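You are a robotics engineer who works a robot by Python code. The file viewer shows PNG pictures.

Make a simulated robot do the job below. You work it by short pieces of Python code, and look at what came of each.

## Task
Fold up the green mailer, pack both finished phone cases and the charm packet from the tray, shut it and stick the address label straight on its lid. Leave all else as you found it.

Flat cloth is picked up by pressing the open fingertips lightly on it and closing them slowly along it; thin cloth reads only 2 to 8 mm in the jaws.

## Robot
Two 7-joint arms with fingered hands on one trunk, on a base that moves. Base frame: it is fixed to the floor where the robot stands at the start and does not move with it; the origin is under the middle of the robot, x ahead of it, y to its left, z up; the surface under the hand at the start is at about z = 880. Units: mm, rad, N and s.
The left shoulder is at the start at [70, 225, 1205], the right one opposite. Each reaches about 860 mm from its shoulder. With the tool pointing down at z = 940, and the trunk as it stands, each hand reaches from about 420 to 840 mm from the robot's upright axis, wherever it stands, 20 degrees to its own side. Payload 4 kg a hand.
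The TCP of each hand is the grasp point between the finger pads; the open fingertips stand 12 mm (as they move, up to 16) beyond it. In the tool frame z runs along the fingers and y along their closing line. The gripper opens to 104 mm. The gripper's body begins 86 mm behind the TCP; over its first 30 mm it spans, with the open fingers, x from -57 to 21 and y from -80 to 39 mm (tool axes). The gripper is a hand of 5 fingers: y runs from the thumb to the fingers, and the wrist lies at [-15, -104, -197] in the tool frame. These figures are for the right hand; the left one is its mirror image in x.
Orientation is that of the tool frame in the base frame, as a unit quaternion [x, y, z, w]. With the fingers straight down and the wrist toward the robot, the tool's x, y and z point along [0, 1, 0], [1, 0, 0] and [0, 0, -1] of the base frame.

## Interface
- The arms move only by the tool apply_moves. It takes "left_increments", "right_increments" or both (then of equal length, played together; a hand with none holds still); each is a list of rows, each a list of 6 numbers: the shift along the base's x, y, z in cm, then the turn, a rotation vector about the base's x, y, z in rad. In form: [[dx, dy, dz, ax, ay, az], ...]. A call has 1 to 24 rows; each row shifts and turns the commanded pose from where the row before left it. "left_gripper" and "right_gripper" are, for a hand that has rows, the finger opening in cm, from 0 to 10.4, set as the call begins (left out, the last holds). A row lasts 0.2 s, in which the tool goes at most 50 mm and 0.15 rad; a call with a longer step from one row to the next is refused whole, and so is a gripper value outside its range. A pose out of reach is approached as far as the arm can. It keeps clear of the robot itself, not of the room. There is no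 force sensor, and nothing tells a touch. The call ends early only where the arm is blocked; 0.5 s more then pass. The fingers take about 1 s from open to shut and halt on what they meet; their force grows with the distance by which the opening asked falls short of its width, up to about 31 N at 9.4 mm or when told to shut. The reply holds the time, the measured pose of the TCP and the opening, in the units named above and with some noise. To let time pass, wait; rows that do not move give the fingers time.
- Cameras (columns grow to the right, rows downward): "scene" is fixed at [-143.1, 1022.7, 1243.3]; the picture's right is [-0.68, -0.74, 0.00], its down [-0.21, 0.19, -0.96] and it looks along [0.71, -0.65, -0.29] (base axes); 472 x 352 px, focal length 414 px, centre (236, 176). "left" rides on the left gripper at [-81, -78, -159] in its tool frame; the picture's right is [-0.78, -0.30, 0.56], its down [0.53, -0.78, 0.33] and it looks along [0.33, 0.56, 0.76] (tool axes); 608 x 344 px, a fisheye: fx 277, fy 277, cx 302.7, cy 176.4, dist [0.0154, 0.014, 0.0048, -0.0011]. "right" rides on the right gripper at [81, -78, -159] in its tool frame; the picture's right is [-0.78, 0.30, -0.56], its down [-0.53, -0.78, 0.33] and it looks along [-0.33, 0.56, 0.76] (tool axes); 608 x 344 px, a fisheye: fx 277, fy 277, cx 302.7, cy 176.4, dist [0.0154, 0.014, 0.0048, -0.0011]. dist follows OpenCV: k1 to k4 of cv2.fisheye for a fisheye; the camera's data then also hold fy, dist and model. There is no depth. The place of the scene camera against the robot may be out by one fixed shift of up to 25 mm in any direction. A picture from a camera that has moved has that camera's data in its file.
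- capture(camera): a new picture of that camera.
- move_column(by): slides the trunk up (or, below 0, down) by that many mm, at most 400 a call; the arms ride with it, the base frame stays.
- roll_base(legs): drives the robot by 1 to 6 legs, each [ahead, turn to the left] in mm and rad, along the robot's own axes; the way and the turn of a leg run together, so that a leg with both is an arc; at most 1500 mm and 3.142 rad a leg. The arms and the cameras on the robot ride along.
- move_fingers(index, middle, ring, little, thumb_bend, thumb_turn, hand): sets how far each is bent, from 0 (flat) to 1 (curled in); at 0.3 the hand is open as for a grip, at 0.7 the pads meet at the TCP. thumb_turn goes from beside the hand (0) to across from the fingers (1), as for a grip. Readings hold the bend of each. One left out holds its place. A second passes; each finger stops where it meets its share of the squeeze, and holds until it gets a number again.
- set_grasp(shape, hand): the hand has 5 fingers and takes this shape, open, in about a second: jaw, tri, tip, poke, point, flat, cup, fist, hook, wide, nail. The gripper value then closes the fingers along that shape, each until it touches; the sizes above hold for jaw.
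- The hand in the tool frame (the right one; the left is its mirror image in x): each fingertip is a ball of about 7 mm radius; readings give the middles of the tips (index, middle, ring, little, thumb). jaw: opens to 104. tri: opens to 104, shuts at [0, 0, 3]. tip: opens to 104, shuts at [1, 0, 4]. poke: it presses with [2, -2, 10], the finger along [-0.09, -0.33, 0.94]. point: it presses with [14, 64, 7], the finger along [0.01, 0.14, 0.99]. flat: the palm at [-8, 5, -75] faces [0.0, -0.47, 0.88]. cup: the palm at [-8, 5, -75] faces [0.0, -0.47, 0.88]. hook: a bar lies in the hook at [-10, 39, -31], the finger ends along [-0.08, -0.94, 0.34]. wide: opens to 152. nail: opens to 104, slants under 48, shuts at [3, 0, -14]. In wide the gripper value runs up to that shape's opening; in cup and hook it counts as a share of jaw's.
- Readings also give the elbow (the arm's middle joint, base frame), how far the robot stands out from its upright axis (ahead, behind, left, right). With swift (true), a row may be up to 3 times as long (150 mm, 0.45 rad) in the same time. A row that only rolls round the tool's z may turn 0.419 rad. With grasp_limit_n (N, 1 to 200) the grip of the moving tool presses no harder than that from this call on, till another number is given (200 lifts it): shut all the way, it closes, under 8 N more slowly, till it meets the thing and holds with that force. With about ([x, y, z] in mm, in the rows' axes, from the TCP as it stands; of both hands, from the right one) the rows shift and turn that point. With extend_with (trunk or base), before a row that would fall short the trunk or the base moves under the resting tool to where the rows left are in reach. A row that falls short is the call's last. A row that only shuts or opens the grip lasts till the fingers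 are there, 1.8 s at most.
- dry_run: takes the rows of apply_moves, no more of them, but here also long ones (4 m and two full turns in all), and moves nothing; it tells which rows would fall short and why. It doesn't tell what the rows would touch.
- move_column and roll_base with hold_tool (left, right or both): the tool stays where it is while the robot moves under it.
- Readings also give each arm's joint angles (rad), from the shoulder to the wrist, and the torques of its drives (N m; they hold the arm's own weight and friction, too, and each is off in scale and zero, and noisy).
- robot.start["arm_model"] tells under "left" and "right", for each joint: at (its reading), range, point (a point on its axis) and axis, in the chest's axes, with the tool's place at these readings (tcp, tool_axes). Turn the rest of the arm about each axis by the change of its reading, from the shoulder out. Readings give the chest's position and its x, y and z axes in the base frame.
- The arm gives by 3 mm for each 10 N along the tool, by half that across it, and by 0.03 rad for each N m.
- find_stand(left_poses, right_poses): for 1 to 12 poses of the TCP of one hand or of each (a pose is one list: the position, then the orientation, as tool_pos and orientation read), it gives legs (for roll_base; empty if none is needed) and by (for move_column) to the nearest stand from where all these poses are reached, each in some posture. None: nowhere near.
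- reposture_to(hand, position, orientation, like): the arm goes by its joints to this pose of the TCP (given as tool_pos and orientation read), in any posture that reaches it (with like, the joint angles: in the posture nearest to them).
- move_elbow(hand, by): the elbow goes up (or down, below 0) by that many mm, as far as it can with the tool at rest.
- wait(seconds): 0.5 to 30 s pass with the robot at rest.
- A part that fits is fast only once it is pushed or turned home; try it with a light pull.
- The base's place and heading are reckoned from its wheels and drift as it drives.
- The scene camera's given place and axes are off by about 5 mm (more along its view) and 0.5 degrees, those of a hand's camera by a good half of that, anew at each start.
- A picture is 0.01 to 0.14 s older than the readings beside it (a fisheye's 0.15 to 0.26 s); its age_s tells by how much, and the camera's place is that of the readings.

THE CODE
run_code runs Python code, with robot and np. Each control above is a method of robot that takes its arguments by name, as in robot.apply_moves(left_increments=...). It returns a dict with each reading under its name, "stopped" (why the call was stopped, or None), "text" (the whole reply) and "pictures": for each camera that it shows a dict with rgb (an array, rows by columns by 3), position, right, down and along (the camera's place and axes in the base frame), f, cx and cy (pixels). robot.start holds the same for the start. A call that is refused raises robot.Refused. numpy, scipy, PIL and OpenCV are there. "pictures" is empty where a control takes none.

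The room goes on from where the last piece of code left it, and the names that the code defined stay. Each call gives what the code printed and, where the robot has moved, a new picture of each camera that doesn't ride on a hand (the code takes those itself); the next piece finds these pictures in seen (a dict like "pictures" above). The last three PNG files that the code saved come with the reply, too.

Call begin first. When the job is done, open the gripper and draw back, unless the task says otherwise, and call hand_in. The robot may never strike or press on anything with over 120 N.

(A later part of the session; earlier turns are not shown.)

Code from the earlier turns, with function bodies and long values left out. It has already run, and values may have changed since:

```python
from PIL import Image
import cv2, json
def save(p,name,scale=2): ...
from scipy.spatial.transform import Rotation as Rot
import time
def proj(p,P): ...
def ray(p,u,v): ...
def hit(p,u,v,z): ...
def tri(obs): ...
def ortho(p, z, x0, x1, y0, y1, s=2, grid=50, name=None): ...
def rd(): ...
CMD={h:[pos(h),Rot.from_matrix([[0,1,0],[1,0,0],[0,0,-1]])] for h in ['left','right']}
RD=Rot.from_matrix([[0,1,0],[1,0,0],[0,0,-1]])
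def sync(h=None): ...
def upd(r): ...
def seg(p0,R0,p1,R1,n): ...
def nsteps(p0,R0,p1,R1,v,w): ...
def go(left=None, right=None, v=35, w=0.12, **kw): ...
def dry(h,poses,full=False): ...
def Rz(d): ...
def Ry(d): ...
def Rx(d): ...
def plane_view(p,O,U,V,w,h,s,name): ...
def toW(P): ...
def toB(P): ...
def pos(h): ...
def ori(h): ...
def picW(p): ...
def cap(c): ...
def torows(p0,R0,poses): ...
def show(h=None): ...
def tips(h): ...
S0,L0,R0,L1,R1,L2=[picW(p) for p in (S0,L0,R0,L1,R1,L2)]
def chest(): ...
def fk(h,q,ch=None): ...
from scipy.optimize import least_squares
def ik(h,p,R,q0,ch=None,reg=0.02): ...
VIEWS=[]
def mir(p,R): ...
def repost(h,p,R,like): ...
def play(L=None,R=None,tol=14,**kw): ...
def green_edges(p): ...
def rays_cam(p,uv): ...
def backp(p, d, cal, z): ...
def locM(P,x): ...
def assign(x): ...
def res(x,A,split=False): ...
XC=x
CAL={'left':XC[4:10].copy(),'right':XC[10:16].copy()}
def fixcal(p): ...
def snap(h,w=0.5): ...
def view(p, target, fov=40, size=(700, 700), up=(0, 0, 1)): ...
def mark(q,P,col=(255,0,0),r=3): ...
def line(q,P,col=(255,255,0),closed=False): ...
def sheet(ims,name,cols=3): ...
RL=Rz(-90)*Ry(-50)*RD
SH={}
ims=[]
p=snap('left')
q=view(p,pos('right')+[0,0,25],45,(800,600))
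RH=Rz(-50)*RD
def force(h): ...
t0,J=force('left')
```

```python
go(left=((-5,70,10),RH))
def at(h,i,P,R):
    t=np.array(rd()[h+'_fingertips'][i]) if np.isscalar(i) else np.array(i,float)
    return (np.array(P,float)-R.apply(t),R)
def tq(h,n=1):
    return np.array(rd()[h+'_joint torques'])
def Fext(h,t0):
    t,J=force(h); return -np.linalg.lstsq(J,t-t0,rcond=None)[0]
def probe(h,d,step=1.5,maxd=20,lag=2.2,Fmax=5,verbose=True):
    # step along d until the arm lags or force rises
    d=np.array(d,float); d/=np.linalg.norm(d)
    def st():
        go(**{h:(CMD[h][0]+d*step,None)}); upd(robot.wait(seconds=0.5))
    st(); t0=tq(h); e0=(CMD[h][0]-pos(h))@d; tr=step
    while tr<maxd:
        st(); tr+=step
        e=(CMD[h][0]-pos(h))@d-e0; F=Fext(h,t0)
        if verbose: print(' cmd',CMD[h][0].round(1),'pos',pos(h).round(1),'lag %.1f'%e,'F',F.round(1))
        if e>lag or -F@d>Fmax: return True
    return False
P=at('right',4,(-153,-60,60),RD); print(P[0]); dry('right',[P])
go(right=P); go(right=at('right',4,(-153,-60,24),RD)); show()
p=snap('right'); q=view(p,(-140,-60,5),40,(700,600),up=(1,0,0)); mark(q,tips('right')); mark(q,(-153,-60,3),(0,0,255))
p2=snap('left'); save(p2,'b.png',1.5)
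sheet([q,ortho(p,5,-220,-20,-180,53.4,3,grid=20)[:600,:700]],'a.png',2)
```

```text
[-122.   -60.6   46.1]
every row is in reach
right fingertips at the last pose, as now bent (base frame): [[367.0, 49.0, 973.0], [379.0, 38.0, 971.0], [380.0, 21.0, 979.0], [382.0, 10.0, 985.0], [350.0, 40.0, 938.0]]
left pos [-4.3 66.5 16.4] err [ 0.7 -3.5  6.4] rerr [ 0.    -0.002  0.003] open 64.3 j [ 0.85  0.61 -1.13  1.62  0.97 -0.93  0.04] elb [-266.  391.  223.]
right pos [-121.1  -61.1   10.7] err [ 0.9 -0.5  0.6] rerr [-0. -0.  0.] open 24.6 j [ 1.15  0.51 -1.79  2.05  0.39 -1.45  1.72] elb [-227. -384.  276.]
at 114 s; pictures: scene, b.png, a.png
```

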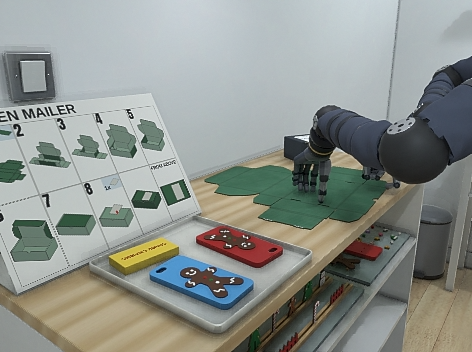

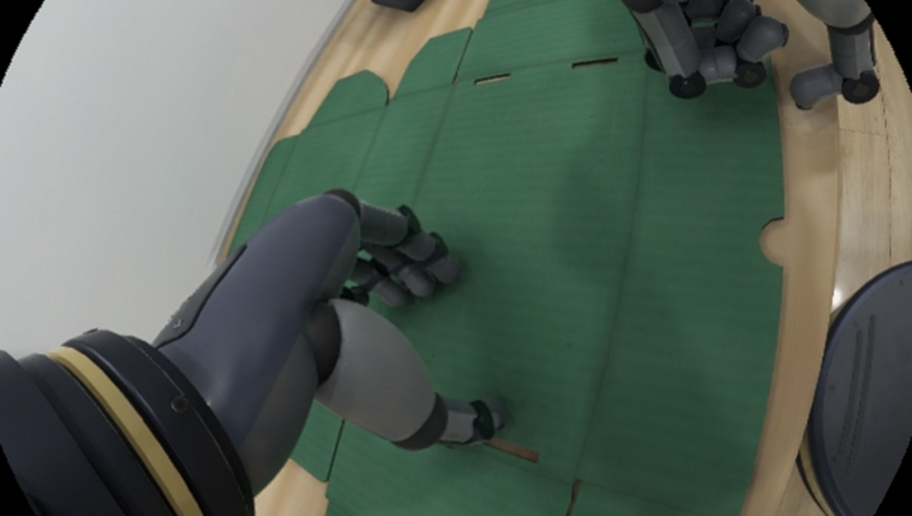

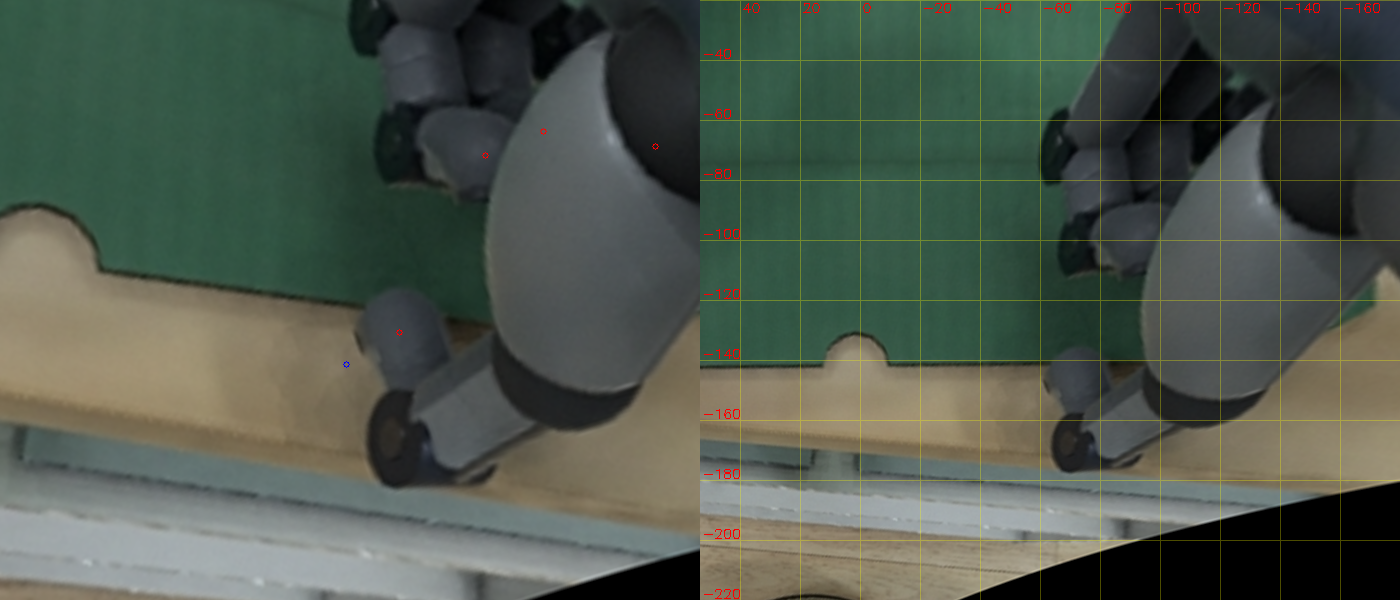

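```python
go(right=at('right',4,(-153,-60,17),RD))
probe('right',(0,0,-1),step=1.5,maxd=12,lag=1.8,Fmax=4)
print(tips('right')[4].round(1),rd()['right_fingertips'][4])
t0=tq('right'); tl=tq('left'); ims=[]
for i in range(6):
    go(right=(CMD['right'][0]+[3,0,0],None)); upd(robot.wait(seconds=0.5))
    F=Fext('right',t0); print(tips('right')[4].round(1),'err',(pos('right')-CMD['right'][0]).round(1),F.round(1),rd()['right_fingertips'][4])
    if i%2: 
        ims.append(view(snap('right',0),(-140,-60,5),25,(450,350),up=(1,0,0))); ims.append(view(snap('left',0),(-140,-60,10),18,(450,350)))
    if abs(F[0])>9: break
sheet(ims,'a.png',2)
```

```text
cmd [-122.   -60.6    0.1] pos [-121.1  -60.     0.9] lag 1.0 F [-0.   0.2  0.2]
 cmd [-122.   -60.6   -1.4] pos [-119.7  -60.5   -0.5] lag 1.1 F [-0.7 -0.6  0.2]
 cmd [-122.   -60.6   -2.9] pos [-120.1  -61.3   -2.2] lag 0.9 F [-0.1  0.9  0.1]
 cmd [-122.   -60.6   -4.4] pos [-120.4  -61.6   -2.8] lag 1.8 F [0.3 0.6 0.1]
[-151.4  -61.    11.1] [0.6, -31.0, -13.9]
[-147.5  -61.3    9.1] err [ 2.5 -1.3 -0.4] [-0.1 -0.6  0.5] [0.6, -31.0, -13.9]
[-146.5  -61.3   11.1] err [ 0.5 -1.3  1.6] [ 0.1  0.5 -0.2] [0.6, -31.0, -13.9]
[-143.4  -59.9   10.9] err [ 0.5 -0.9  1.7] [-2.6 -0.4  1.8] [1.6, -30.9, -13.6]
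[-143.8  -61.4   11. ] err [-1.4 -1.   0.9] [-3.5 -0.6  1.3] [0.2, -32.4, -14.5]
[-139.5  -62.    11.5] err [-0.1 -1.5  1.4] [-3.  -1.   1.1] [0.2, -32.4, -14.5]
[-135.8  -60.8   11.7] err [ 0.6 -0.5  1.5] [-4.3 -1.6  2.3] [0.2, -32.4, -14.5]
at 127 s; pictures: scene, a.png
```

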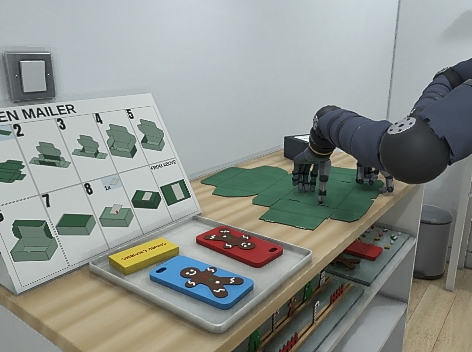

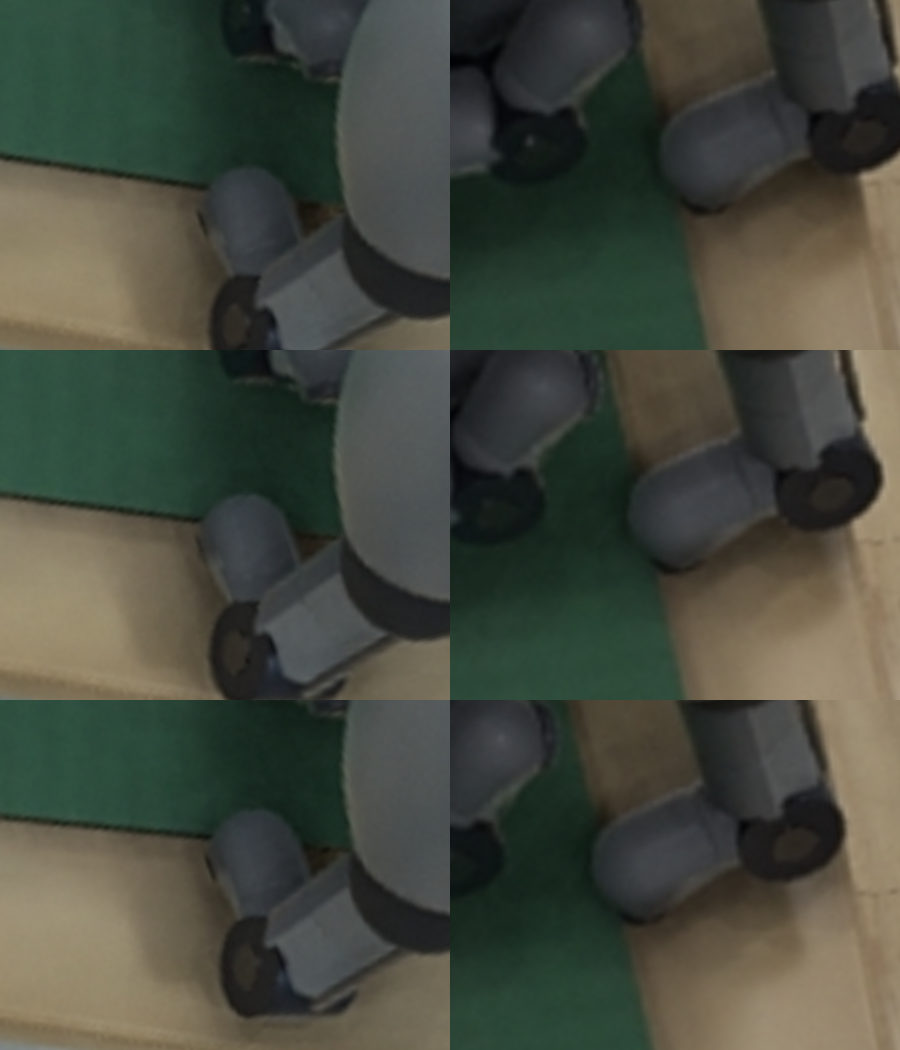

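```python
go(right=[(CMD['right'][0]+[-10,0,3],None),((-110,-150,140),RD)])
VC=[fixcal(p) for p in VIEWS]
def reframe(p,x,y,a,z=0):
    q=dict(p); R=Rz(-a); q['position']=R.apply(p['position']-np.array([x,y,z]))
    for k in ('right','down','along'): q[k]=R.apply(p[k])
    return q
acc=[]
for i in (0,2,4,6,10,16,1,3,5,7,11,17):
    q=reframe(VC[i],*XC[:3])
    if i%2:
        im=ortho(q,5.7,-150,345,-270,10,3,grid=0)[:,::-1]
    else: im=ortho(q,5.7,-150,345,-10,270,3,grid=0)
    im=im.astype(np.float32); ok=(im.sum(-1)>30)&((im[...,1]-im[...,2])>6)
    im[~ok]=np.nan; acc.append(im)
m=np.nanmedian(np.array(acc[:6]),0); m=np.nan_to_num(m)
g=m[...,1]; 
def prof(a,off,sc,sg):
    from scipy.signal import find_peaks
    from scipy.ndimage import gaussian_filter1d as gf
    d=gf(a,12)-gf(a,1.5); pk,_=find_peaks(d,height=1.0)
    return [(round(off+sg*k/sc,1),round(float(d[k]),1)) for k in pk]
print('u creases',prof(g[:,(270-90)*3:(270-20)*3].mean(1),345,3,-1))
print('v creases side',prof(g[(345-15)*3:(345+15)*3].mean(0),270,3,-1))
print('v creases back ear',prof(g[(345-120)*3:(345-85)*3].mean(0),270,3,-1))
print('v creases front ear',prof(g[(345+85)*3:(345+115)*3].mean(0),270,3,-1))
print('v creases lid',prof(g[(345-240)*3:(345-200)*3].mean(0),270,3,-1))
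im=np.clip(m*1.4,0,255).astype(np.uint8).copy()
for x in range(-140,341,20): cv2.putText(im,str(x),(0,(345-x)*3),0,0.4,(255,0,0),1); cv2.line(im,(0,(345-x)*3),(840,(345-x)*3),(255,255,0),1) if x%100==0 else cv2.line(im,(25,(345-x)*3),(40,(345-x)*3),(255,0,0),1)
for y in range(0,261,20): cv2.putText(im,str(y),((270-y)*3,12),0,0.4,(255,0,0),1); cv2.line(im,((270-y)*3,0),((270-y)*3,25),(255,0,0),1)
Image.fromarray(im).save('a.png')
```

```text
u creases [(np.float64(330.7), 7.7), (np.float64(271.3), 3.3), (np.float64(136.7), 3.4), (np.float64(69.7), 5.1), (np.float64(-68.0), 5.4), (np.float64(-135.0), 10.9)]
v creases side [(np.float64(251.3), 13.1), (np.float64(246.3), 2.4), (np.float64(230.3), 1.0), (np.float64(222.7), 1.2), (np.float64(215.0), 1.1), (np.float64(207.0), 1.3), (np.float64(188.7), 3.9), (np.float64(181.3), 4.4), (np.float64(158.0), 1.2), (np.float64(150.7), 1.5), (np.float64(142.7), 1.6), (np.float64(127.7), 1.3), (np.float64(113.7), 4.7), (np.float64(95.3), 1.4), (np.float64(87.3), 1.0), (np.float64(80.7), 1.5), (np.float64(72.7), 1.1), (np.float64(57.3), 1.1), (np.float64(50.0), 1.2), (np.float64(34.7), 1.2), (np.float64(27.0), 1.1), (np.float64(18.7), 1.3), (np.float64(11.3), 1.0), (np.float64(3.7), 1.3), (np.float64(-4.0), 1.1)]
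v creases back ear [(np.float64(173.0), 12.9), (np.float64(161.7), 1.3), (np.float64(154.3), 1.4), (np.float64(146.7), 1.2), (np.float64(139.0), 1.2), (np.float64(110.0), 4.3), (np.float64(95.3), 1.1), (np.float64(88.0), 1.1), (np.float64(80.3), 1.0), (np.float64(72.7), 1.1), (np.float64(49.7), 1.1), (np.float64(26.3), 1.2), (np.float64(11.3), 1.0), (np.float64(-3.3), 1.1)]
v creases front ear [(np.float64(174.0), 11.5), (np.float64(161.3), 1.3), (np.float64(153.3), 1.2), (np.float64(145.7), 1.0), (np.float64(138.0), 1.1), (np.float64(129.7), 1.2), (np.float64(110.7), 3.8), (np.float64(97.7), 1.4), (np.float64(90.7), 1.2), (np.float64(82.3), 1.1), (np.float64(75.0), 1.4), (np.float64(67.3), 1.3), (np.float64(35.7), 1.1), (np.float64(28.3), 1.1), (np.float64(13.3), 1.1)]
v creases lid [(np.float64(189.7), 1.1), (np.float64(158.7), 11.3), (np.float64(150.7), 1.1), (np.float64(143.0), 1.1), (np.float64(102.0), 4.0), (np.float64(74.3), 1.1), (np.float64(51.0), 1.0)]
at 128 s; pictures: scene, a.png
```

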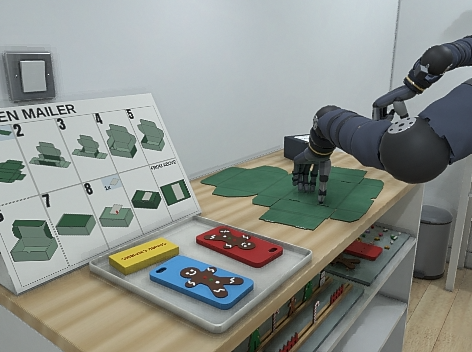

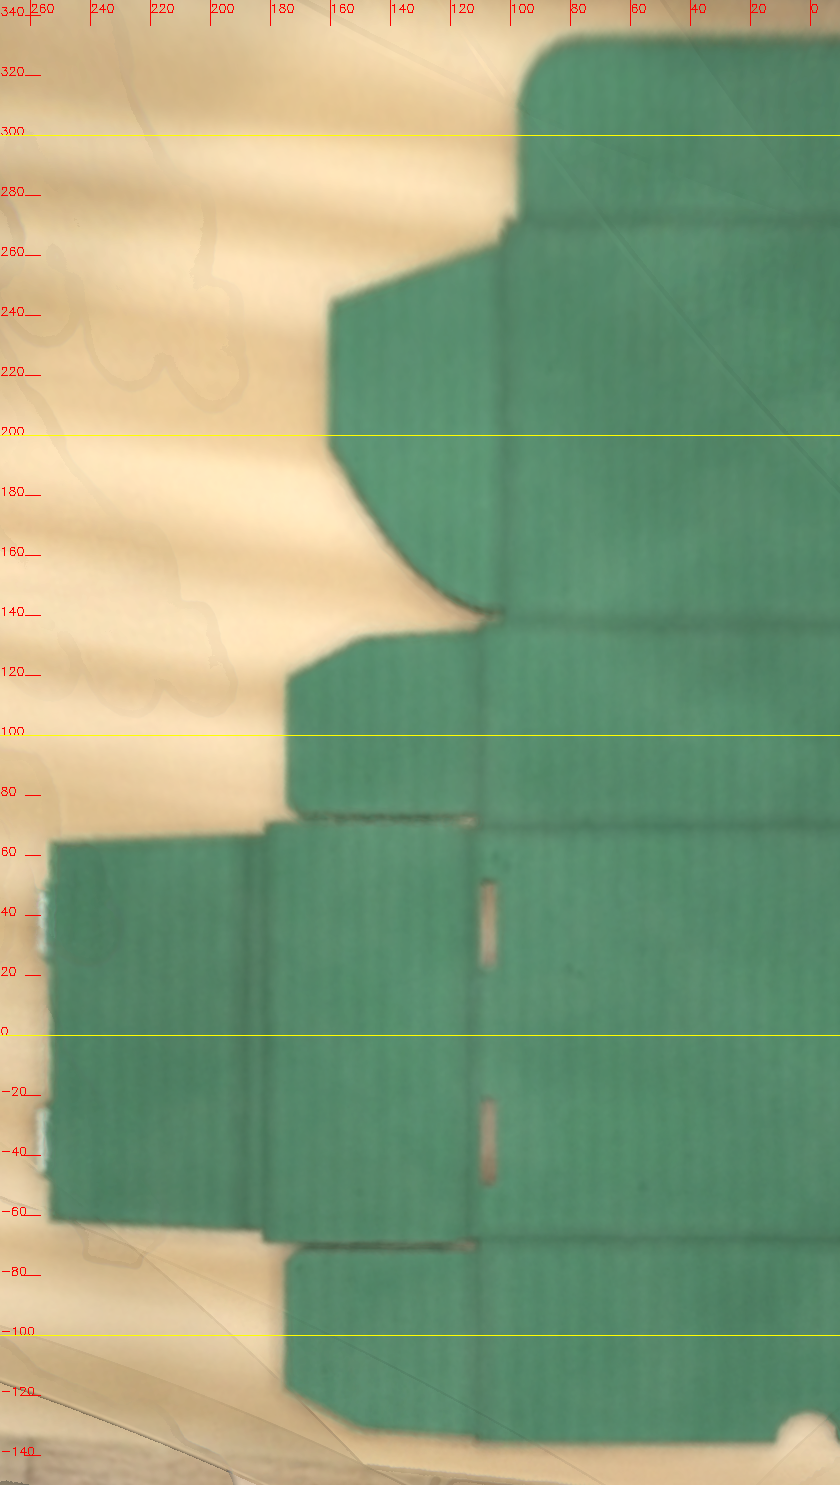

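```python
ZT=2.9; ZM=4.3   # table top, mid-plane of the card
def sym(P): return P+[(u,-v) for u,v in P[::-1]]
PAN={'bot':(None,None,sym([(-68.8,113.7),(68.8,113.7)])),
 'F':('bot',((-68.8,0),(0,1)),sym([(-68.8,110.3),(-136.8,110.3),(-136.8,11),(-129,7.8),(-125.8,0.01)])),
 'B':('bot',((68.8,0),(0,-1)),sym([(68.8,110.3),(135.8,110.3)])),
 'lid':('B',((135.8,0),(0,-1)),sym([(135.8,102),(270.4,102)])),
 'tuck':('lid',((270.4,0),(0,-1)),sym([(270.4,97.5),(310,97.5),(321,94.5),(329,87),(332.5,76)]))}
for s,n in ((1,'L'),(-1,'R')):
    f=lambda P:[(u,s*v) for u,v in P]
    PAN['eF'+n]=('F',((0,s*110.3),(s,0)),f([(-71.8,110.3),(-71.8,169.5),(-77,174.5),(-118.5,174.5),(-131.5,149),(-134,110.3)]))
    PAN['eB'+n]=('B',((0,s*110.3),(s,0)),f([(71.8,110.3),(71.8,169.5),(77,174.5),(118.5,174.5),(131.5,149),(134,110.3)]))
    PAN['S'+n]=('bot',((0,s*113.7),(s,0)),f([(-70,113.7),(-70,181.3),(70,181.3),(70,113.7)]))
    PAN['T'+n]=('S'+n,((0,s*181.3),(s,0)),f([(-66,181.3),(-66,188.7),(66,188.7),(66,181.3)]))
    PAN['I'+n]=('T'+n,((0,s*188.7),(s,0)),f([(-66,188.7),(-63,253.2),(63,253.2),(66,188.7)]))
    PAN['D'+n]=('lid',((0,s*102),(s,0)),f([(139.5,102),(142,113),(148,124),(158,135),(174,147.5),(194.5,160.5),(244,160.5),(263.5,102)]))
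BOX={'x':XC[0]+0.9,'y':XC[1],'a':XC[2]}
def frames(b):
    R0=Rz(b['a'])*Ry(b.get('pitch',0))*Rx(b.get('roll',0))
    T={'bot':(R0.as_matrix(),np.array([b['x'],b['y'],ZM+b.get('z',0)]))}
    for n,(par,hg,_) in PAN.items():
        if par is None: continue
        p=np.array([*hg[0],0.]); a=np.array([*hg[1],0.]); Ri=Rot.from_rotvec(a*np.radians(b.get(n,0))).as_matrix()
        Rp,tp=T[par]; T[n]=(Rp@Ri,tp+Rp@(p-Ri@p))
    return T
def ppt(b,n,u,v,w=0,T=None):
    R,t=(T or frames(b))[n]; return R@np.array([u,v,w],float)+t
def polys(b,w=0):
    T=frames(b); return {n:np.array([[u,v,w] for u,v in PAN[n][2]])@T[n][0].T+T[n][1] for n in PAN}
def overlay(p,b=None,scale=2,names=None,col=(255,255,0)):
    b=b or BOX
    q=dict(p); q['rgb']=cv2.resize(p['rgb'],None,fx=scale,fy=scale,interpolation=cv2.INTER_CUBIC) if scale!=1 else p['rgb'].copy()
    for k in ('f','fy'): 
        if k in q: q[k]=q[k]*scale
    q['cx']=(q['cx']+.5)*scale-.5; q['cy']=(q['cy']+.5)*scale-.5
    base=q['rgb'].copy()
    for n,P in polys(b).items():
        if names is None or n in names: line(q,P,col,True)
    for s in (1,-1):
        for t in (1,-1): line(q,[ppt(b,'bot',t*u,s*v,1.3) for u,v in ((22.5,105),(51,105),(51,110),(22.5,110))],(255,0,0),True)
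    q['rgb']=cv2.addWeighted(q['rgb'],0.6,base,0.4,0)
    return q
def gmask(p):
    im=p['rgb'].astype(np.float32)
    g=(im[...,1]-im[...,0])/(im.sum(-1)+20); g2=(im[...,1]-im[...,2])/(im.sum(-1)+20)
    return np.clip((g-0.02)/0.07,0,1)*np.clip((g2-0.005)/0.03,0,1)
def render(p,b,sc=2):
    H,Wd=p['rgb'].shape[:2]; m=np.zeros((H*sc,Wd*sc),np.uint8)
    for n,P in polys(b).items():
        P=np.vstack([P,P[:1]]); PP=np.vstack([np.linspace(P[i],P[i+1],6,endpoint=False) for i in range(len(P)-1)])
        uv=proj(p,PP); uv=uv[(uv>-5000).all(1)]
        if len(uv)>2: cv2.fillPoly(m,[np.round(((uv+.5)*sc-.5)*16).astype(np.int32)],255,cv2.LINE_AA,4)
    return cv2.resize(m,(Wd,H),interpolation=cv2.INTER_AREA).astype(np.float32)/255
def masks(p):
    g=gmask(p); im=p['rgb'].astype(np.float32); s=im.sum(-1)
    bg=(((im[...,0]-im[...,2])/(s+20)>0.06)|(s>400))&(g<0.5)   # wood or bright wall
    ok=cv2.dilate((g>0.5).astype(np.uint8),np.ones((3,3)))|cv2.dilate(bg.astype(np.uint8),np.ones((3,3)))
    ok=cv2.erode(ok,np.ones((5,5)))
    return g,ok.astype(np.float32)
from scipy.optimize import minimize
def fit(pics,keys,b=None,blurs=(6,2.5,1),step=None):
    b=dict(b or BOX); M=[masks(p) for p in pics]
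    for bl in blurs:
        def f(x):
            c=dict(b); c.update(zip(keys,x-1000)); o=[]
            for p,(g,ok) in zip(pics,M):
                d=cv2.GaussianBlur((render(p,c)-g)*ok,(0,0),bl); k=max(1,int(bl)); o.append(d[::k,::k].ravel())
            return np.concatenate(o).astype(float)
        x0=np.array([b.get(k,0) for k in keys],float)+1000
        s=least_squares(f,x0,diff_step=[0.0002 if k in('a','pitch','roll') else 0.0006 for k in keys],max_nfev=12,x_scale=[0.3 if k=='a' else 1 for k in keys])
        b.update(zip(keys,[float(a) for a in s.x-1000]))
    print({k:round(b[k],1) for k in keys},'cost',round(s.cost,1)); return b
go(right=((-30,-190,180),Ry(10)*RD))
pl=snap('left'); pr=snap('right')
t=time.time(); BOX=fit([pl,pr],['x','y','a']); print(time.time()-t)
sheet([overlay(pl,scale=1.6),overlay(pr,scale=1.6)],'a.png',1)
```

```text
{'x': 3.0, 'y': 5.8, 'a': 2.9} cost 281.7
1.5137994289398193
at 131 s; pictures: scene, a.png
```

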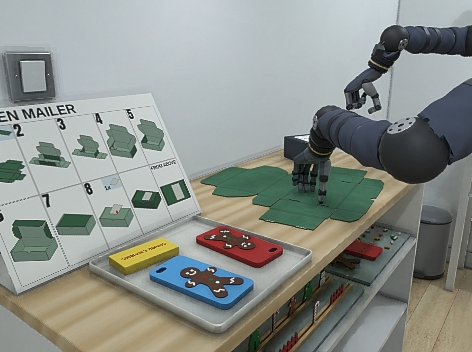

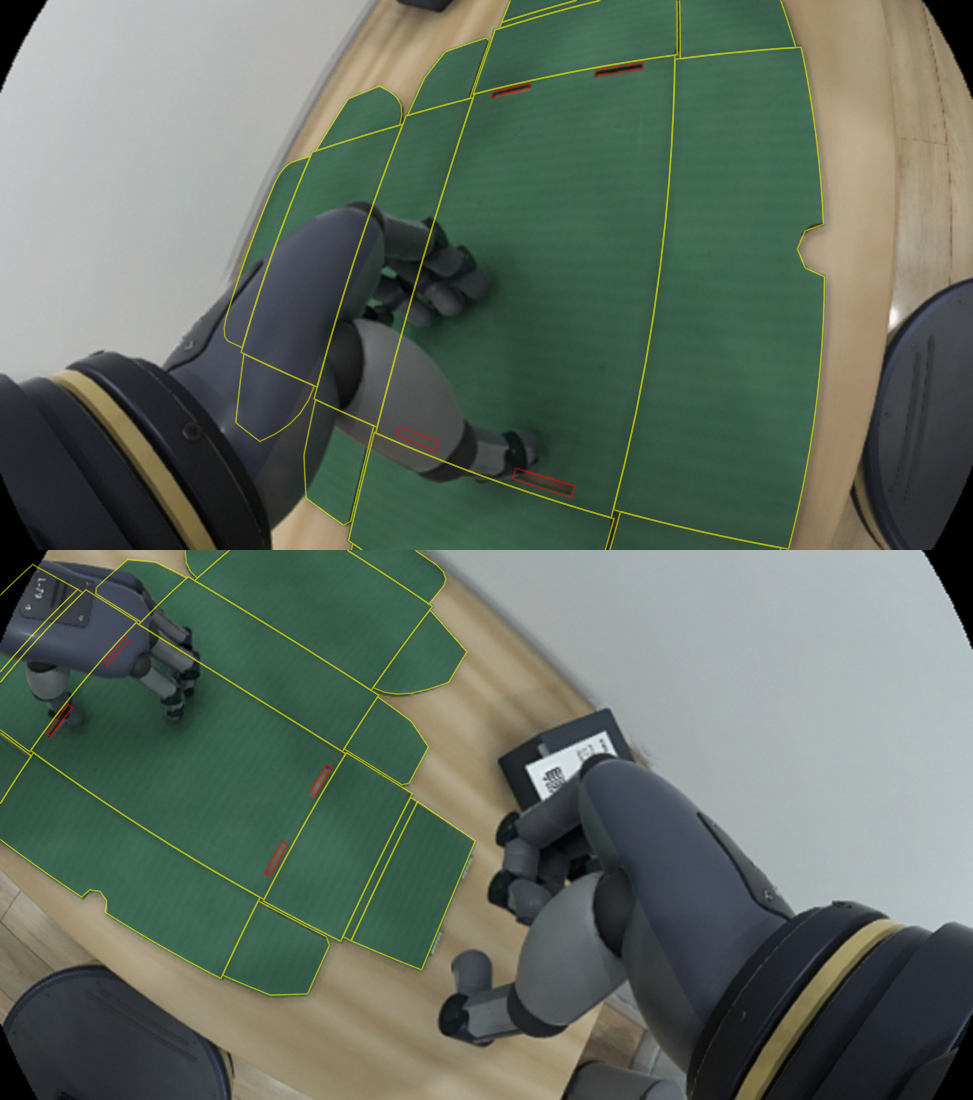

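```python
p0=CMD['left'][0].copy(); R0_=CMD['left'][1]
go(left=(p0+[-35,0,0],Rz(-4)*R0_),v=6); upd(robot.wait(seconds=0.4)); show('left')
pl=snap('left'); pr=snap('right')
b=dict(BOX); b['x']-=35; b['a']-=4
BOX=fit([pl,pr],['x','y','a'],b,blurs=(12,6,2.5,1))
sheet([ortho(pl,ZT,-260,0,-200,200,2,grid=20),ortho(pr,ZT,-260,0,-300,100,2,grid=20)],'a.png',1)
```

```text
Traceback (most recent call last):
  File "code22", line 3, in <module>
    go(left=(p0+[-35,0,0],Rz(-4)*R0_),v=6); upd(robot.wait(seconds=0.4)); show('left')
                                                ~~~~~~~~~~^^^^^^^^^^^^^
Refused: 0.4 is not a number from 0.5 to 30
at 132 s; pictures: scene
```

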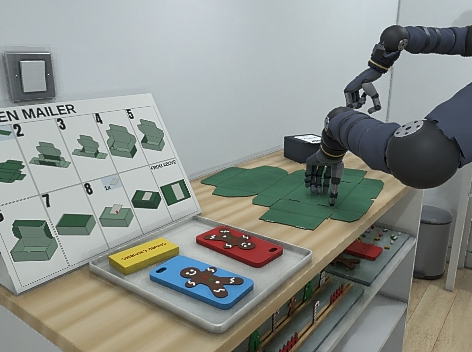

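```python
pl=snap('left'); pr=snap('right'); show('left'); print(tips('left').round(1), rd()['left_bend'])
BOX=fit([pl,pr],['x','y','a'],BOX,blurs=(12,6,2.5,1))
sheet([ortho(pl,ZT,-260,0,-200,200,2,grid=20),ortho(pr,ZT,-260,0,-300,100,2,grid=20)],'a.png',1)
```

```text
left pos [-36.3  67.   17.4] err [ 3.7 -3.   7.4] rerr [-0.    -0.01   0.003] open 67.8 j [ 0.81  0.67 -1.14  1.74  0.97 -0.93  0.02] elb [-282.  404.  223.]
[[-15.9  29.4  14.5]
 [ -2.9  39.5  13.5]
 [ 10.2  48.3  18.5]
 [ 24.5  57.   30.7]
 [-57.6 101.1  13.8]] [0.43, 0.43, 0.43, 0.43, 0.45, 1.0]
{'x': 2.6, 'y': 5.2, 'a': 3.0} cost 178.1
at 133 s; pictures: scene, a.png
```

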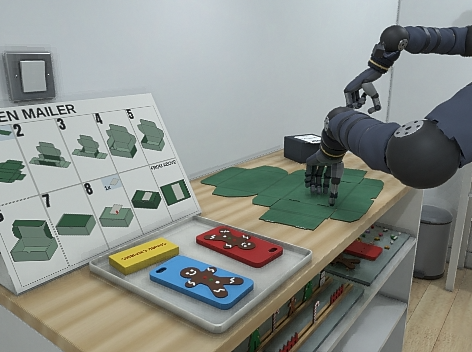

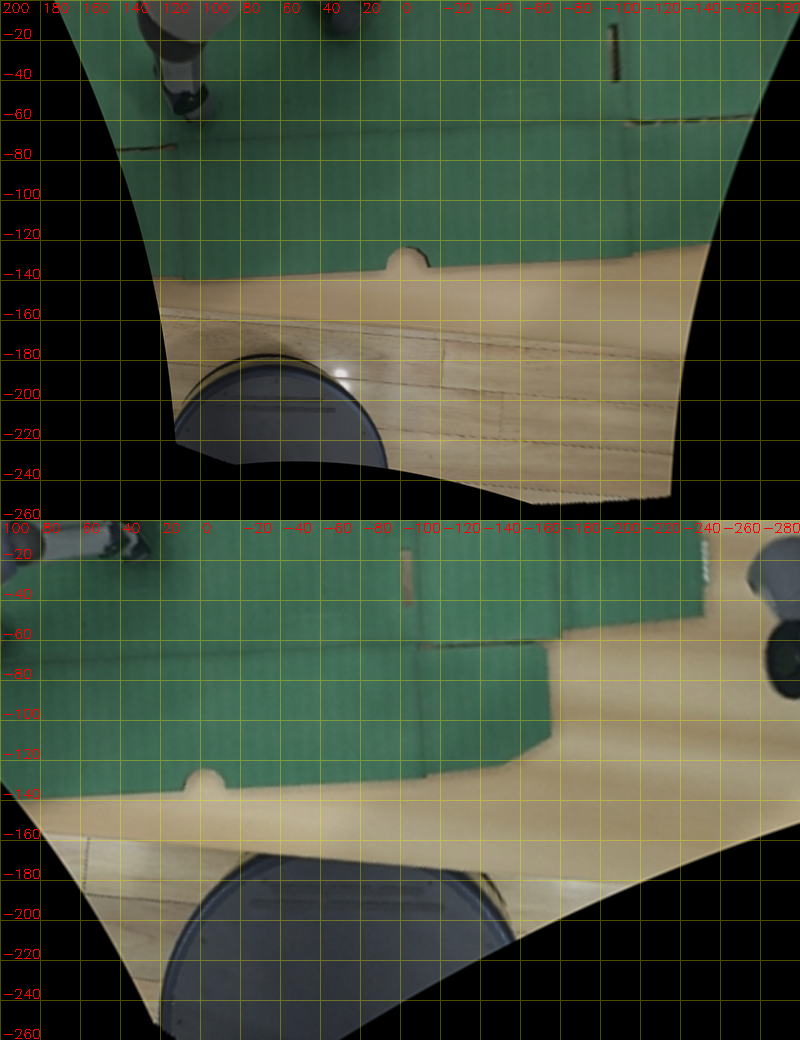

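```python
go(left=(CMD['left'][0]+[0,30,100],Rz(-20)*RD))
for h in ('left','right'): upd(robot.set_grasp(shape='flat',hand=h))
def Bp(u,v,z,b=None):
    b=b or BOX; return Rz(b['a']).apply([u,v,0])+np.array([b['x'],b['y'],ZT+z])
def BR(R,b=None): return Rz((b or BOX)['a'])*R
Rl=Rz(-25)*Ry(5)*RD; Rr=Rz(25)*Ry(5)*RD
go(left=at('left',1,Bp(70,80,60),Rl),right=at('right',1,Bp(70,-80,60),Rr))
go(left=at('left',1,Bp(70,80,16),Rl),right=at('right',1,Bp(70,-80,16),Rr))
upd(robot.wait(seconds=0.5)); show(); T0={h:tq(h) for h in ('left','right')}
for i in range(7):
    go(left=(CMD['left'][0]+[0,0,-2],None),right=(CMD['right'][0]+[0,0,-2],None)); upd(robot.wait(seconds=0.5))
    Fs={h:Fext(h,T0[h]) for h in T0}
    for h in T0: print(h,tips(h)[:3,2].round(1),(pos(h)-CMD[h][0]).round(1),Fs[h].round(1),end=' | ')
    print()
    if min(F[2] for F in Fs.values())>3.5: break
```

```text
left pos [-33.3 123.5  11.6] err [-0.5 -1.8  1.9] rerr [ 0.001 -0.002  0.004] open 95.8 j [ 0.74  0.71 -1.07  1.81  0.66 -1.12  0.58] elb [-298.  415.  218.]
right pos [ -22.9 -106.5    7.1] err [ 2.2 -0.1 -1.8] rerr [-0.003  0.001 -0.002] open 95.9 j [ 1.21  0.63 -1.7   1.71  0.78 -0.89  0.91] elb [-240. -414.  305.]
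left [26.2 19.2 26. ] [-0.3 -1.5  2.1] [-2.1  1.7  2.1] | right [20.4 14.7 20.2] [ 1.  -1.4 -2. ] [-1.5 -1.7  2.1] | 
left [24.5 17.5 24.3] [ 1.9 -2.9  2.4] [-0.7  1.1  1.2] | right [18.3 12.6 18.1] [ 1.9 -1.4 -2.1] [-1.7 -1.9  2.5] | 
left [21.3 14.3 21.1] [ 0.8 -1.8  1.2] [-0.8  1.3  1. ] | right [18.9 13.2 18.7] [ 0.9 -0.   0.5] [-0.4 -0.5  1.1] | 
left [19.3 12.3 19.1] [ 0.8 -0.7  1.2] [-2.   1.1  2.2] | right [16.1 11.1 16. ] [ 0.3  0.7 -0.5] [-0.6 -0.8  2.6] | 
left [17.8 13.  17.6] [ 1.3 -1.5  1.4] [-1.3  1.   1.6] | right [17.1 12.6 16.9] [ 1.3 -0.   1.8] [-0.  -0.4  3.7] | 
left [16.9 10.6 16.7] [ 1.6 -1.3  2.5] [-0.4  0.2  2.5] | right [13.5  8.4 13.4] [ 1.6  0.  -0. ] [ 0.4 -1.   4.7] | 
left [17.2 10.6 17.2] [-0.2 -1.2  3.8] [ 0.7 -0.3  5.3] | right [15.3 10.4 15.2] [0.8 0.  2.9] [-0.  -0.3  6.2] |
at 149 s; pictures: scene
```

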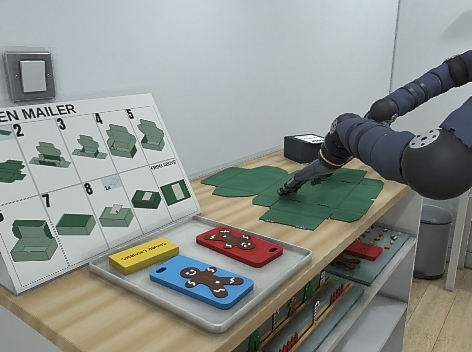

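```python
def carry(b0,b1,hands,v=6,**kw):
    Rr_=Rz(b1['a']-b0['a']); tg={}
    for h in hands:
        p,R=CMD[h]; tg[h]=(Rr_.apply(p-np.array([b0['x'],b0['y'],0]))+np.array([b1['x'],b1['y'],0]),Rr_*R)
    return go(v=v,w=0.03,**tg,**kw)
b1=dict(BOX); b1['x']-=30; b1['a']-=3
carry(BOX,b1,('left','right'))
pl=snap('left'); pr=snap('right'); show()
BOX=fit([pl,pr],['x','y','a'],b1,blurs=(12,6,2.5,1))
sheet([overlay(pl,scale=1.3),overlay(pr,scale=1.3)],'a.png',1)
```

```text
left pos [-56.7 125.9  -2.4] err [-0.3 -1.   1.9] rerr [-0.005 -0.014  0.001] open 95.8 j [ 0.68  0.75 -1.08  1.86  0.63 -1.07  0.57] elb [-315.  427.  215.]
right pos [ -58.4 -104.7   -3.1] err [2.5 0.1 2. ] rerr [ 0.004 -0.02   0.003] open 95.9 j [ 1.15  0.67 -1.7   1.84  0.61 -0.96  1.08] elb [-252. -425.  292.]
{'x': -2.0, 'y': 4.9, 'a': 1.7} cost 851.9
at 151 s; pictures: scene, a.png
```

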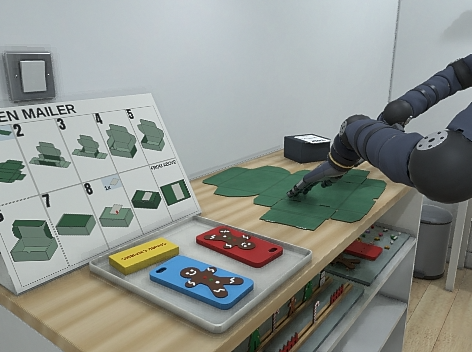

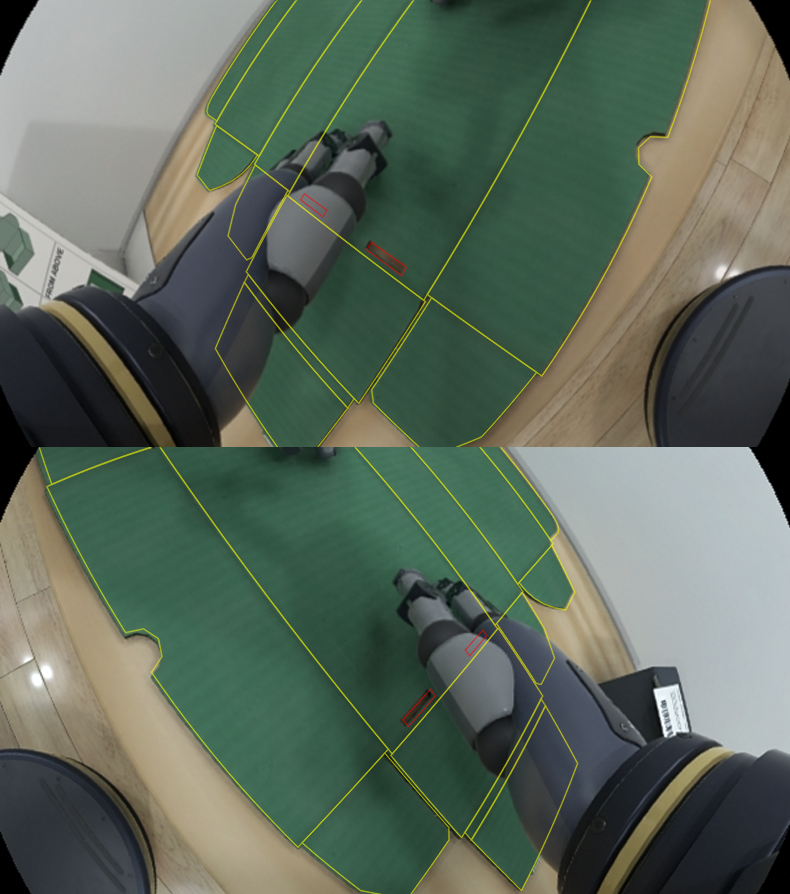

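```python
go(left=(CMD['left'][0]+[0,20,110],None),right=(CMD['right'][0]+[0,-20,110],None))
for h in ('left','right'): upd(robot.set_grasp(shape='point',hand=h))
print(tri([(R1,147/2,373/2),(R0,617/2,424/2)]))
Lz=tri([(R1,147/2,373/2),(R0,617/2,424/2)])[0][2]
for uv in ((147,373),(238,487),(391,352),(308,255),(176,306),(322,212),(442,352),(303,485)): print(uv,hit(R1,uv[0]/2,uv[1]/2,Lz).round())
go(left=at('left',0,Bp(84,215,90),RD),right=at('right',0,Bp(84,-205,90),RD))
pl=snap('left'); pr=snap('right'); show()
BOX=fit([pl,pr],['x','y','a'],BOX)
sheet([overlay(pl,scale=1.3),overlay(pr,scale=1.3)],'a.png',1)
```

```text
(array([ 127.08960838, -231.38697965,   73.61932954]), [np.float64(0.5294159958574596), np.float64(0.5294159958574629)])
(147, 373) [ 128. -231.   74.]
(238, 487) [  87. -295.   74.]
(391, 352) [ 183. -356.   74.]
(308, 255) [ 224. -292.   74.]
(176, 306) [ 167. -232.   74.]
(322, 212) [ 255. -289.   74.]
(442, 352) [ 193. -386.   74.]
(303, 485) [  97. -327.   74.]
left pos [ 14.6 235.   93.6] err [ 1.  -1.6  0.8] rerr [-0.    -0.003 -0.001] open 0.0 j [ 0.79  0.89 -0.92  1.87  0.65 -1.25  0.86] elb [-319.  462.  261.]
right pos [  23.5 -213.4   93. ] err [ 0.  -2.4  0.3] rerr [ 0.    -0.    -0.004] open 0.1 j [ 1.31  0.84 -1.59  1.8   0.75 -1.08  1.16] elb [-271. -467.  345.]
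{'x': -3.6, 'y': 5.8, 'a': 2.1} cost 713.4
at 157 s; pictures: scene, a.png
```

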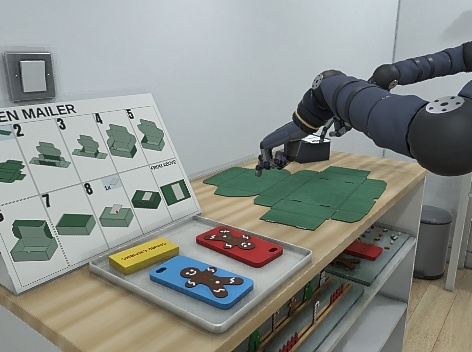

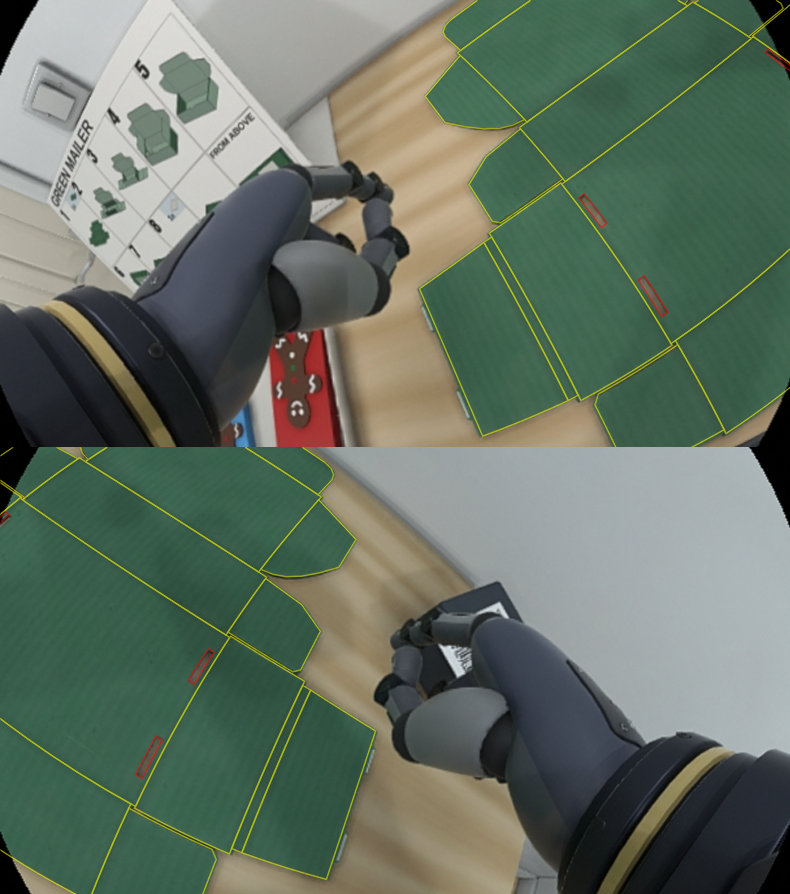

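```python
Rr=Rz(-10)*RD; Rl=Rz(10)*RD
go(left=at('left',0,Bp(82,205,18),Rl),right=at('right',0,Bp(82,-205,18),Rr))
def touch2(hands,step=1.5,n=10,Fm=2.0,d=(0,0,-1),verbose=False):
    d=np.array(d,float)
    go(**{h:(CMD[h][0]+d*step,None) for h in hands}); upd(robot.wait(seconds=0.5))
    T0={h:tq(h) for h in hands}; act=list(hands); cnt={h:0 for h in hands}
    for i in range(n):
        go(**{h:(CMD[h][0]+d*step,None) for h in act}); upd(robot.wait(seconds=0.5))
        for h in list(act):
            F=Fext(h,T0[h]); 
            if verbose: print(h,tips(h)[:,2].min().round(1),(pos(h)-CMD[h][0]).round(1),F.round(1))
            if -F@d>Fm: act.remove(h); print(h,'contact: tips',tips(h)[:,2].round(1),'err',(pos(h)-CMD[h][0]).round(1),'F',F.round(1))
        if not act: break
    if act: print('no contact',act)
    return T0
T0=touch2(('left','right'),Fm=2.5,verbose=True)
```

```text
left 17.9 [ 0.5 -1.4  0.2] [-1.8  1.4  1.6]
right 18.4 [0.8 2.5 0.6] [ 1.4  1.  -0.9]
left 17.1 [ 1.3 -2.3  0.9] [-1.3  1.   1.6]
right 17.7 [ 1.  -0.6  1.4] [ 0.2 -0.2  0.1]
left 14.8 [ 1.1 -1.   0.1] [-0.6  0.4  0.8]
right 14.4 [ 0.1  0.5 -0.4] [ 0.2 -0.3  0.6]
left 13.5 [ 2.  -2.3  0.3] [-0.7  1.3  1.2]
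right 12.9 [ 0.7 -0.5 -0.4] [ 0.7  0.4 -0.4]
left 11.4 [ 1.6 -1.8 -0.2] [0.  1.  0.8]
right 13.0 [ 0.6 -0.6  1.2] [ 0.3 -0.1  0.3]
left 9.5 [ 0.3 -1.6 -0.6] [-1.2  1.1  0.6]
right 9.3 [ 0.6  0.7 -1. ] [ 0.1 -0.2  0.2]
left 9.2 [ 0.6 -0.8  0.6] [-1.4  1.1  1.5]
right 8.7 [ 1.3 -1.   0.5] [ 1.7  0.8 -0.7]
left 8.2 [-0.5 -3.5  1.1] [-0.7  0.7  1.1]
right 7.0 [ 1.1 -1.   0.4] [ 2.   1.5 -0. ]
left 7.4 [-1.1 -1.6  1.3] [-0.3  0.1  2.5]
right 7.6 [0.9 0.1 2.4] [2.1 1.2 0.6]
left 7.1 [-1.  -2.2  2.4] [-0.1  0.6  3.9]
left contact: tips [ 7.1 65.2 68.7 72.9 33.7] err [-1.  -2.2  2.4] F [-0.1  0.6  3.9]
right 7.3 [1.1 0.5 3.4] [1.5 0.2 3.3]
right contact: tips [ 7.3 66.4 70.1 74.2 35. ] err [1.1 0.5 3.4] F [1.5 0.2 3.3]
at 170 s; pictures: scene
```

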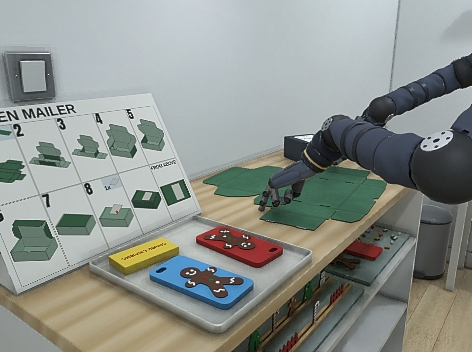

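```python
ZT=2.0; ZM=3.8
go(left=(CMD['left'][0]+[0,0,1.5],None),right=(CMD['right'][0]+[0,0,1.5],None))
go(left=(CMD['left'][0]+[-11,0,0],None),right=(CMD['right'][0]+[-11,0,0],None),v=5)
b1=dict(BOX); b1['x']=-76; b1['a']=-5.5; b1['y']=8
carry(BOX,b1,('left','right'),v=7)
pl=snap('left'); pr=snap('right'); show()
BOX=fit([pl,pr],['x','y','a'],b1,blurs=(12,6,2.5,1))
sheet([overlay(pl,scale=1.3),overlay(pr,scale=1.3)],'a.png',1)
```

```text
left pos [-49.6 215.2   7.4] err [-1.4 -2.3  1.6] rerr [ 0.001 -0.004  0.006] open 96.4 j [ 0.57  0.89 -1.    1.97  0.38 -1.2   1.1 ] elb [-355.  461.  225.]
right pos [ -88.7 -198.1    6.9] err [ 1.1 -0.7  1.6] rerr [-0.001 -0.007  0.   ] open 96.0 j [ 1.05  0.83 -1.66  2.06  0.36 -1.4   1.74] elb [-295. -464.  285.]
{'x': -77.4, 'y': 11.1, 'a': -5.5} cost 1562.9
at 176 s; pictures: scene, a.png
```

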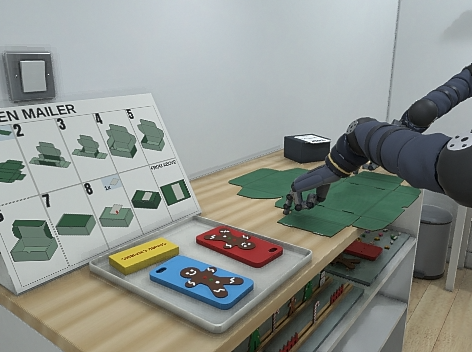

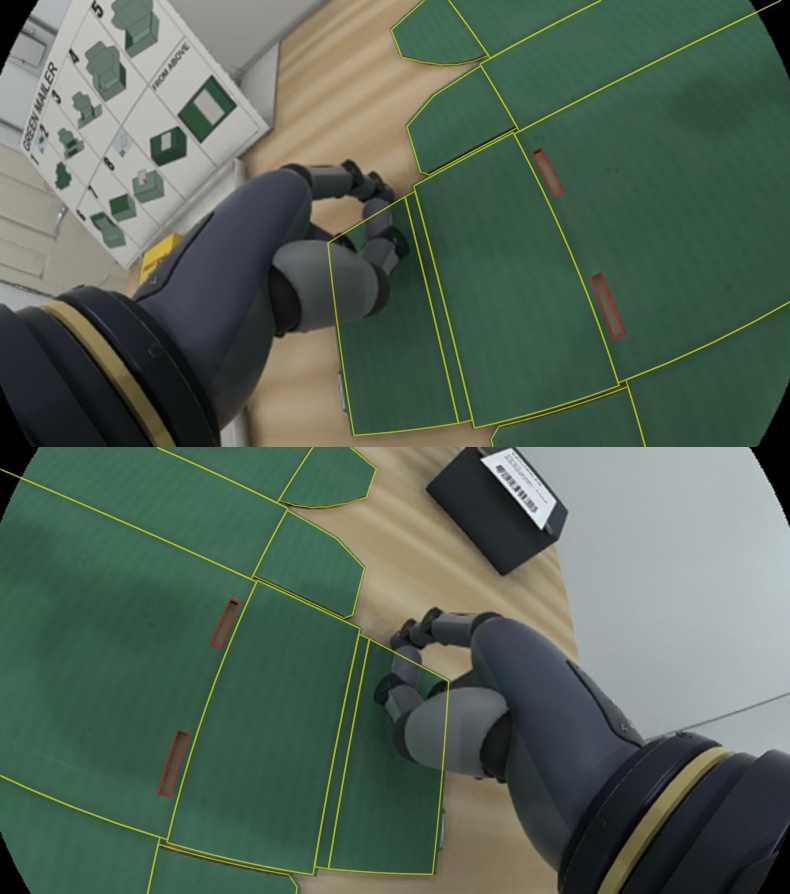

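```python
go(left=(CMD['left'][0]+[8,0,110],None),right=(CMD['right'][0]+[8,0,110],None))
upd(robot.set_grasp(shape='jaw',hand='left')); upd(robot.set_grasp(shape='flat',hand='right'))
RH=BR(Rz(-75)*RD)
go(left=(Bp(5,45,100),RH))
go(left=(Bp(5,45,20),RH))
touch2(('left',),step=2,Fm=9,verbose=False); show('left')
Rr=BR(Rz(15)*RD)
W=[at('right',1,Bp(-170,-60,80),Rr),at('right',1,Bp(-170,-60,-26),Rr),at('right',1,Bp(-121,-60,-26),Rr)]
dry('right',W)
```

```text
left contact: tips [15.7 13.4 18.1 36.9 13.7] err [-1.  -2.4  6.4] F [-2.  -0.1  9.6]
left pos [-69.1  53.   16.4] err [-1.  -2.4  6.4] rerr [-0.018 -0.007 -0.003] open 95.8 j [ 0.82  0.64 -1.13  1.66  1.34 -0.99 -0.61] elb [-276.  395.  226.]
right hand would fall short: row 1, 2, 3 (row 1: joint 4 at its end (1 is at the shoulder); short by 165.0 mm and 0.244 rad; another posture of the arm reaches the last pose; with extend_with the robot looks for a place from which the rows are in reach)
right fingertips at the last pose, as now bent (base frame): [[279.0, 69.0, 863.0], [295.0, 51.0, 854.0], [300.0, 29.0, 863.0], [289.0, 0.0, 875.0], [231.0, 78.0, 886.0]]
at 193 s; pictures: scene
```

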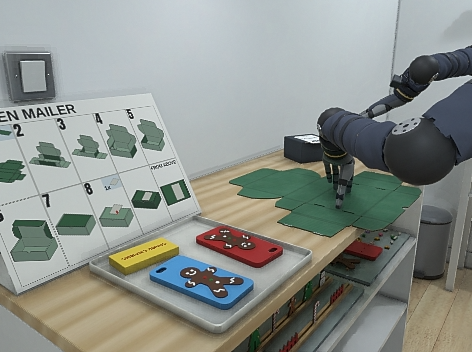

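```python
go(left=[(CMD['left'][0]+[0,0,40],None),((-130,190,180),BR(Ry(10)*RD))],right=[(None,None),((-130,-190,180),BR(Ry(10)*RD))])
upd(robot.roll_base(legs=[[-60,np.radians(-4)],[-40,0]])); upd(robot.wait(seconds=0.5)); sync(); print(chest())
go(left=((-110,190,170),BR(Ry(10)*RD)),right=((-110,-180,170),BR(Ry(10)*RD)))
pl=snap('left'); pr=snap('right'); show()
BOX=fit([pl,pr],['x','y','a'],BOX)
sheet([overlay(pl,scale=1.3),overlay(pr,scale=1.3)],'a.png',1)
```

```text
(array([-659.6364702 ,    3.19643188,  406.        ]), array([[ 0.99557832,  0.09366322,  0.0010438 ],
       [-0.09366322,  0.99557832,  0.00002185],
       [-0.001     , -0.0001    ,  1.        ]]))
left pos [-110.7  189.8  166.5] err [-0.7 -0.2 -3.5] rerr [0.001 0.002 0.001] open 94.4 j [ 1.01  0.9  -0.93  1.95  0.95 -1.55  0.85] elb [-357.  450.  297.]
right pos [-108.5 -180.4  170.4] err [ 1.5 -0.4  0.4] rerr [ 0.005 -0.003 -0.001] open 0.0 j [ 1.4   0.66 -1.42  1.78  1.03 -1.43  1.12] elb [-360. -440.  362.]
{'x': -79.4, 'y': 8.9, 'a': -5.8} cost 800.6
at 202 s; pictures: scene, a.png
```

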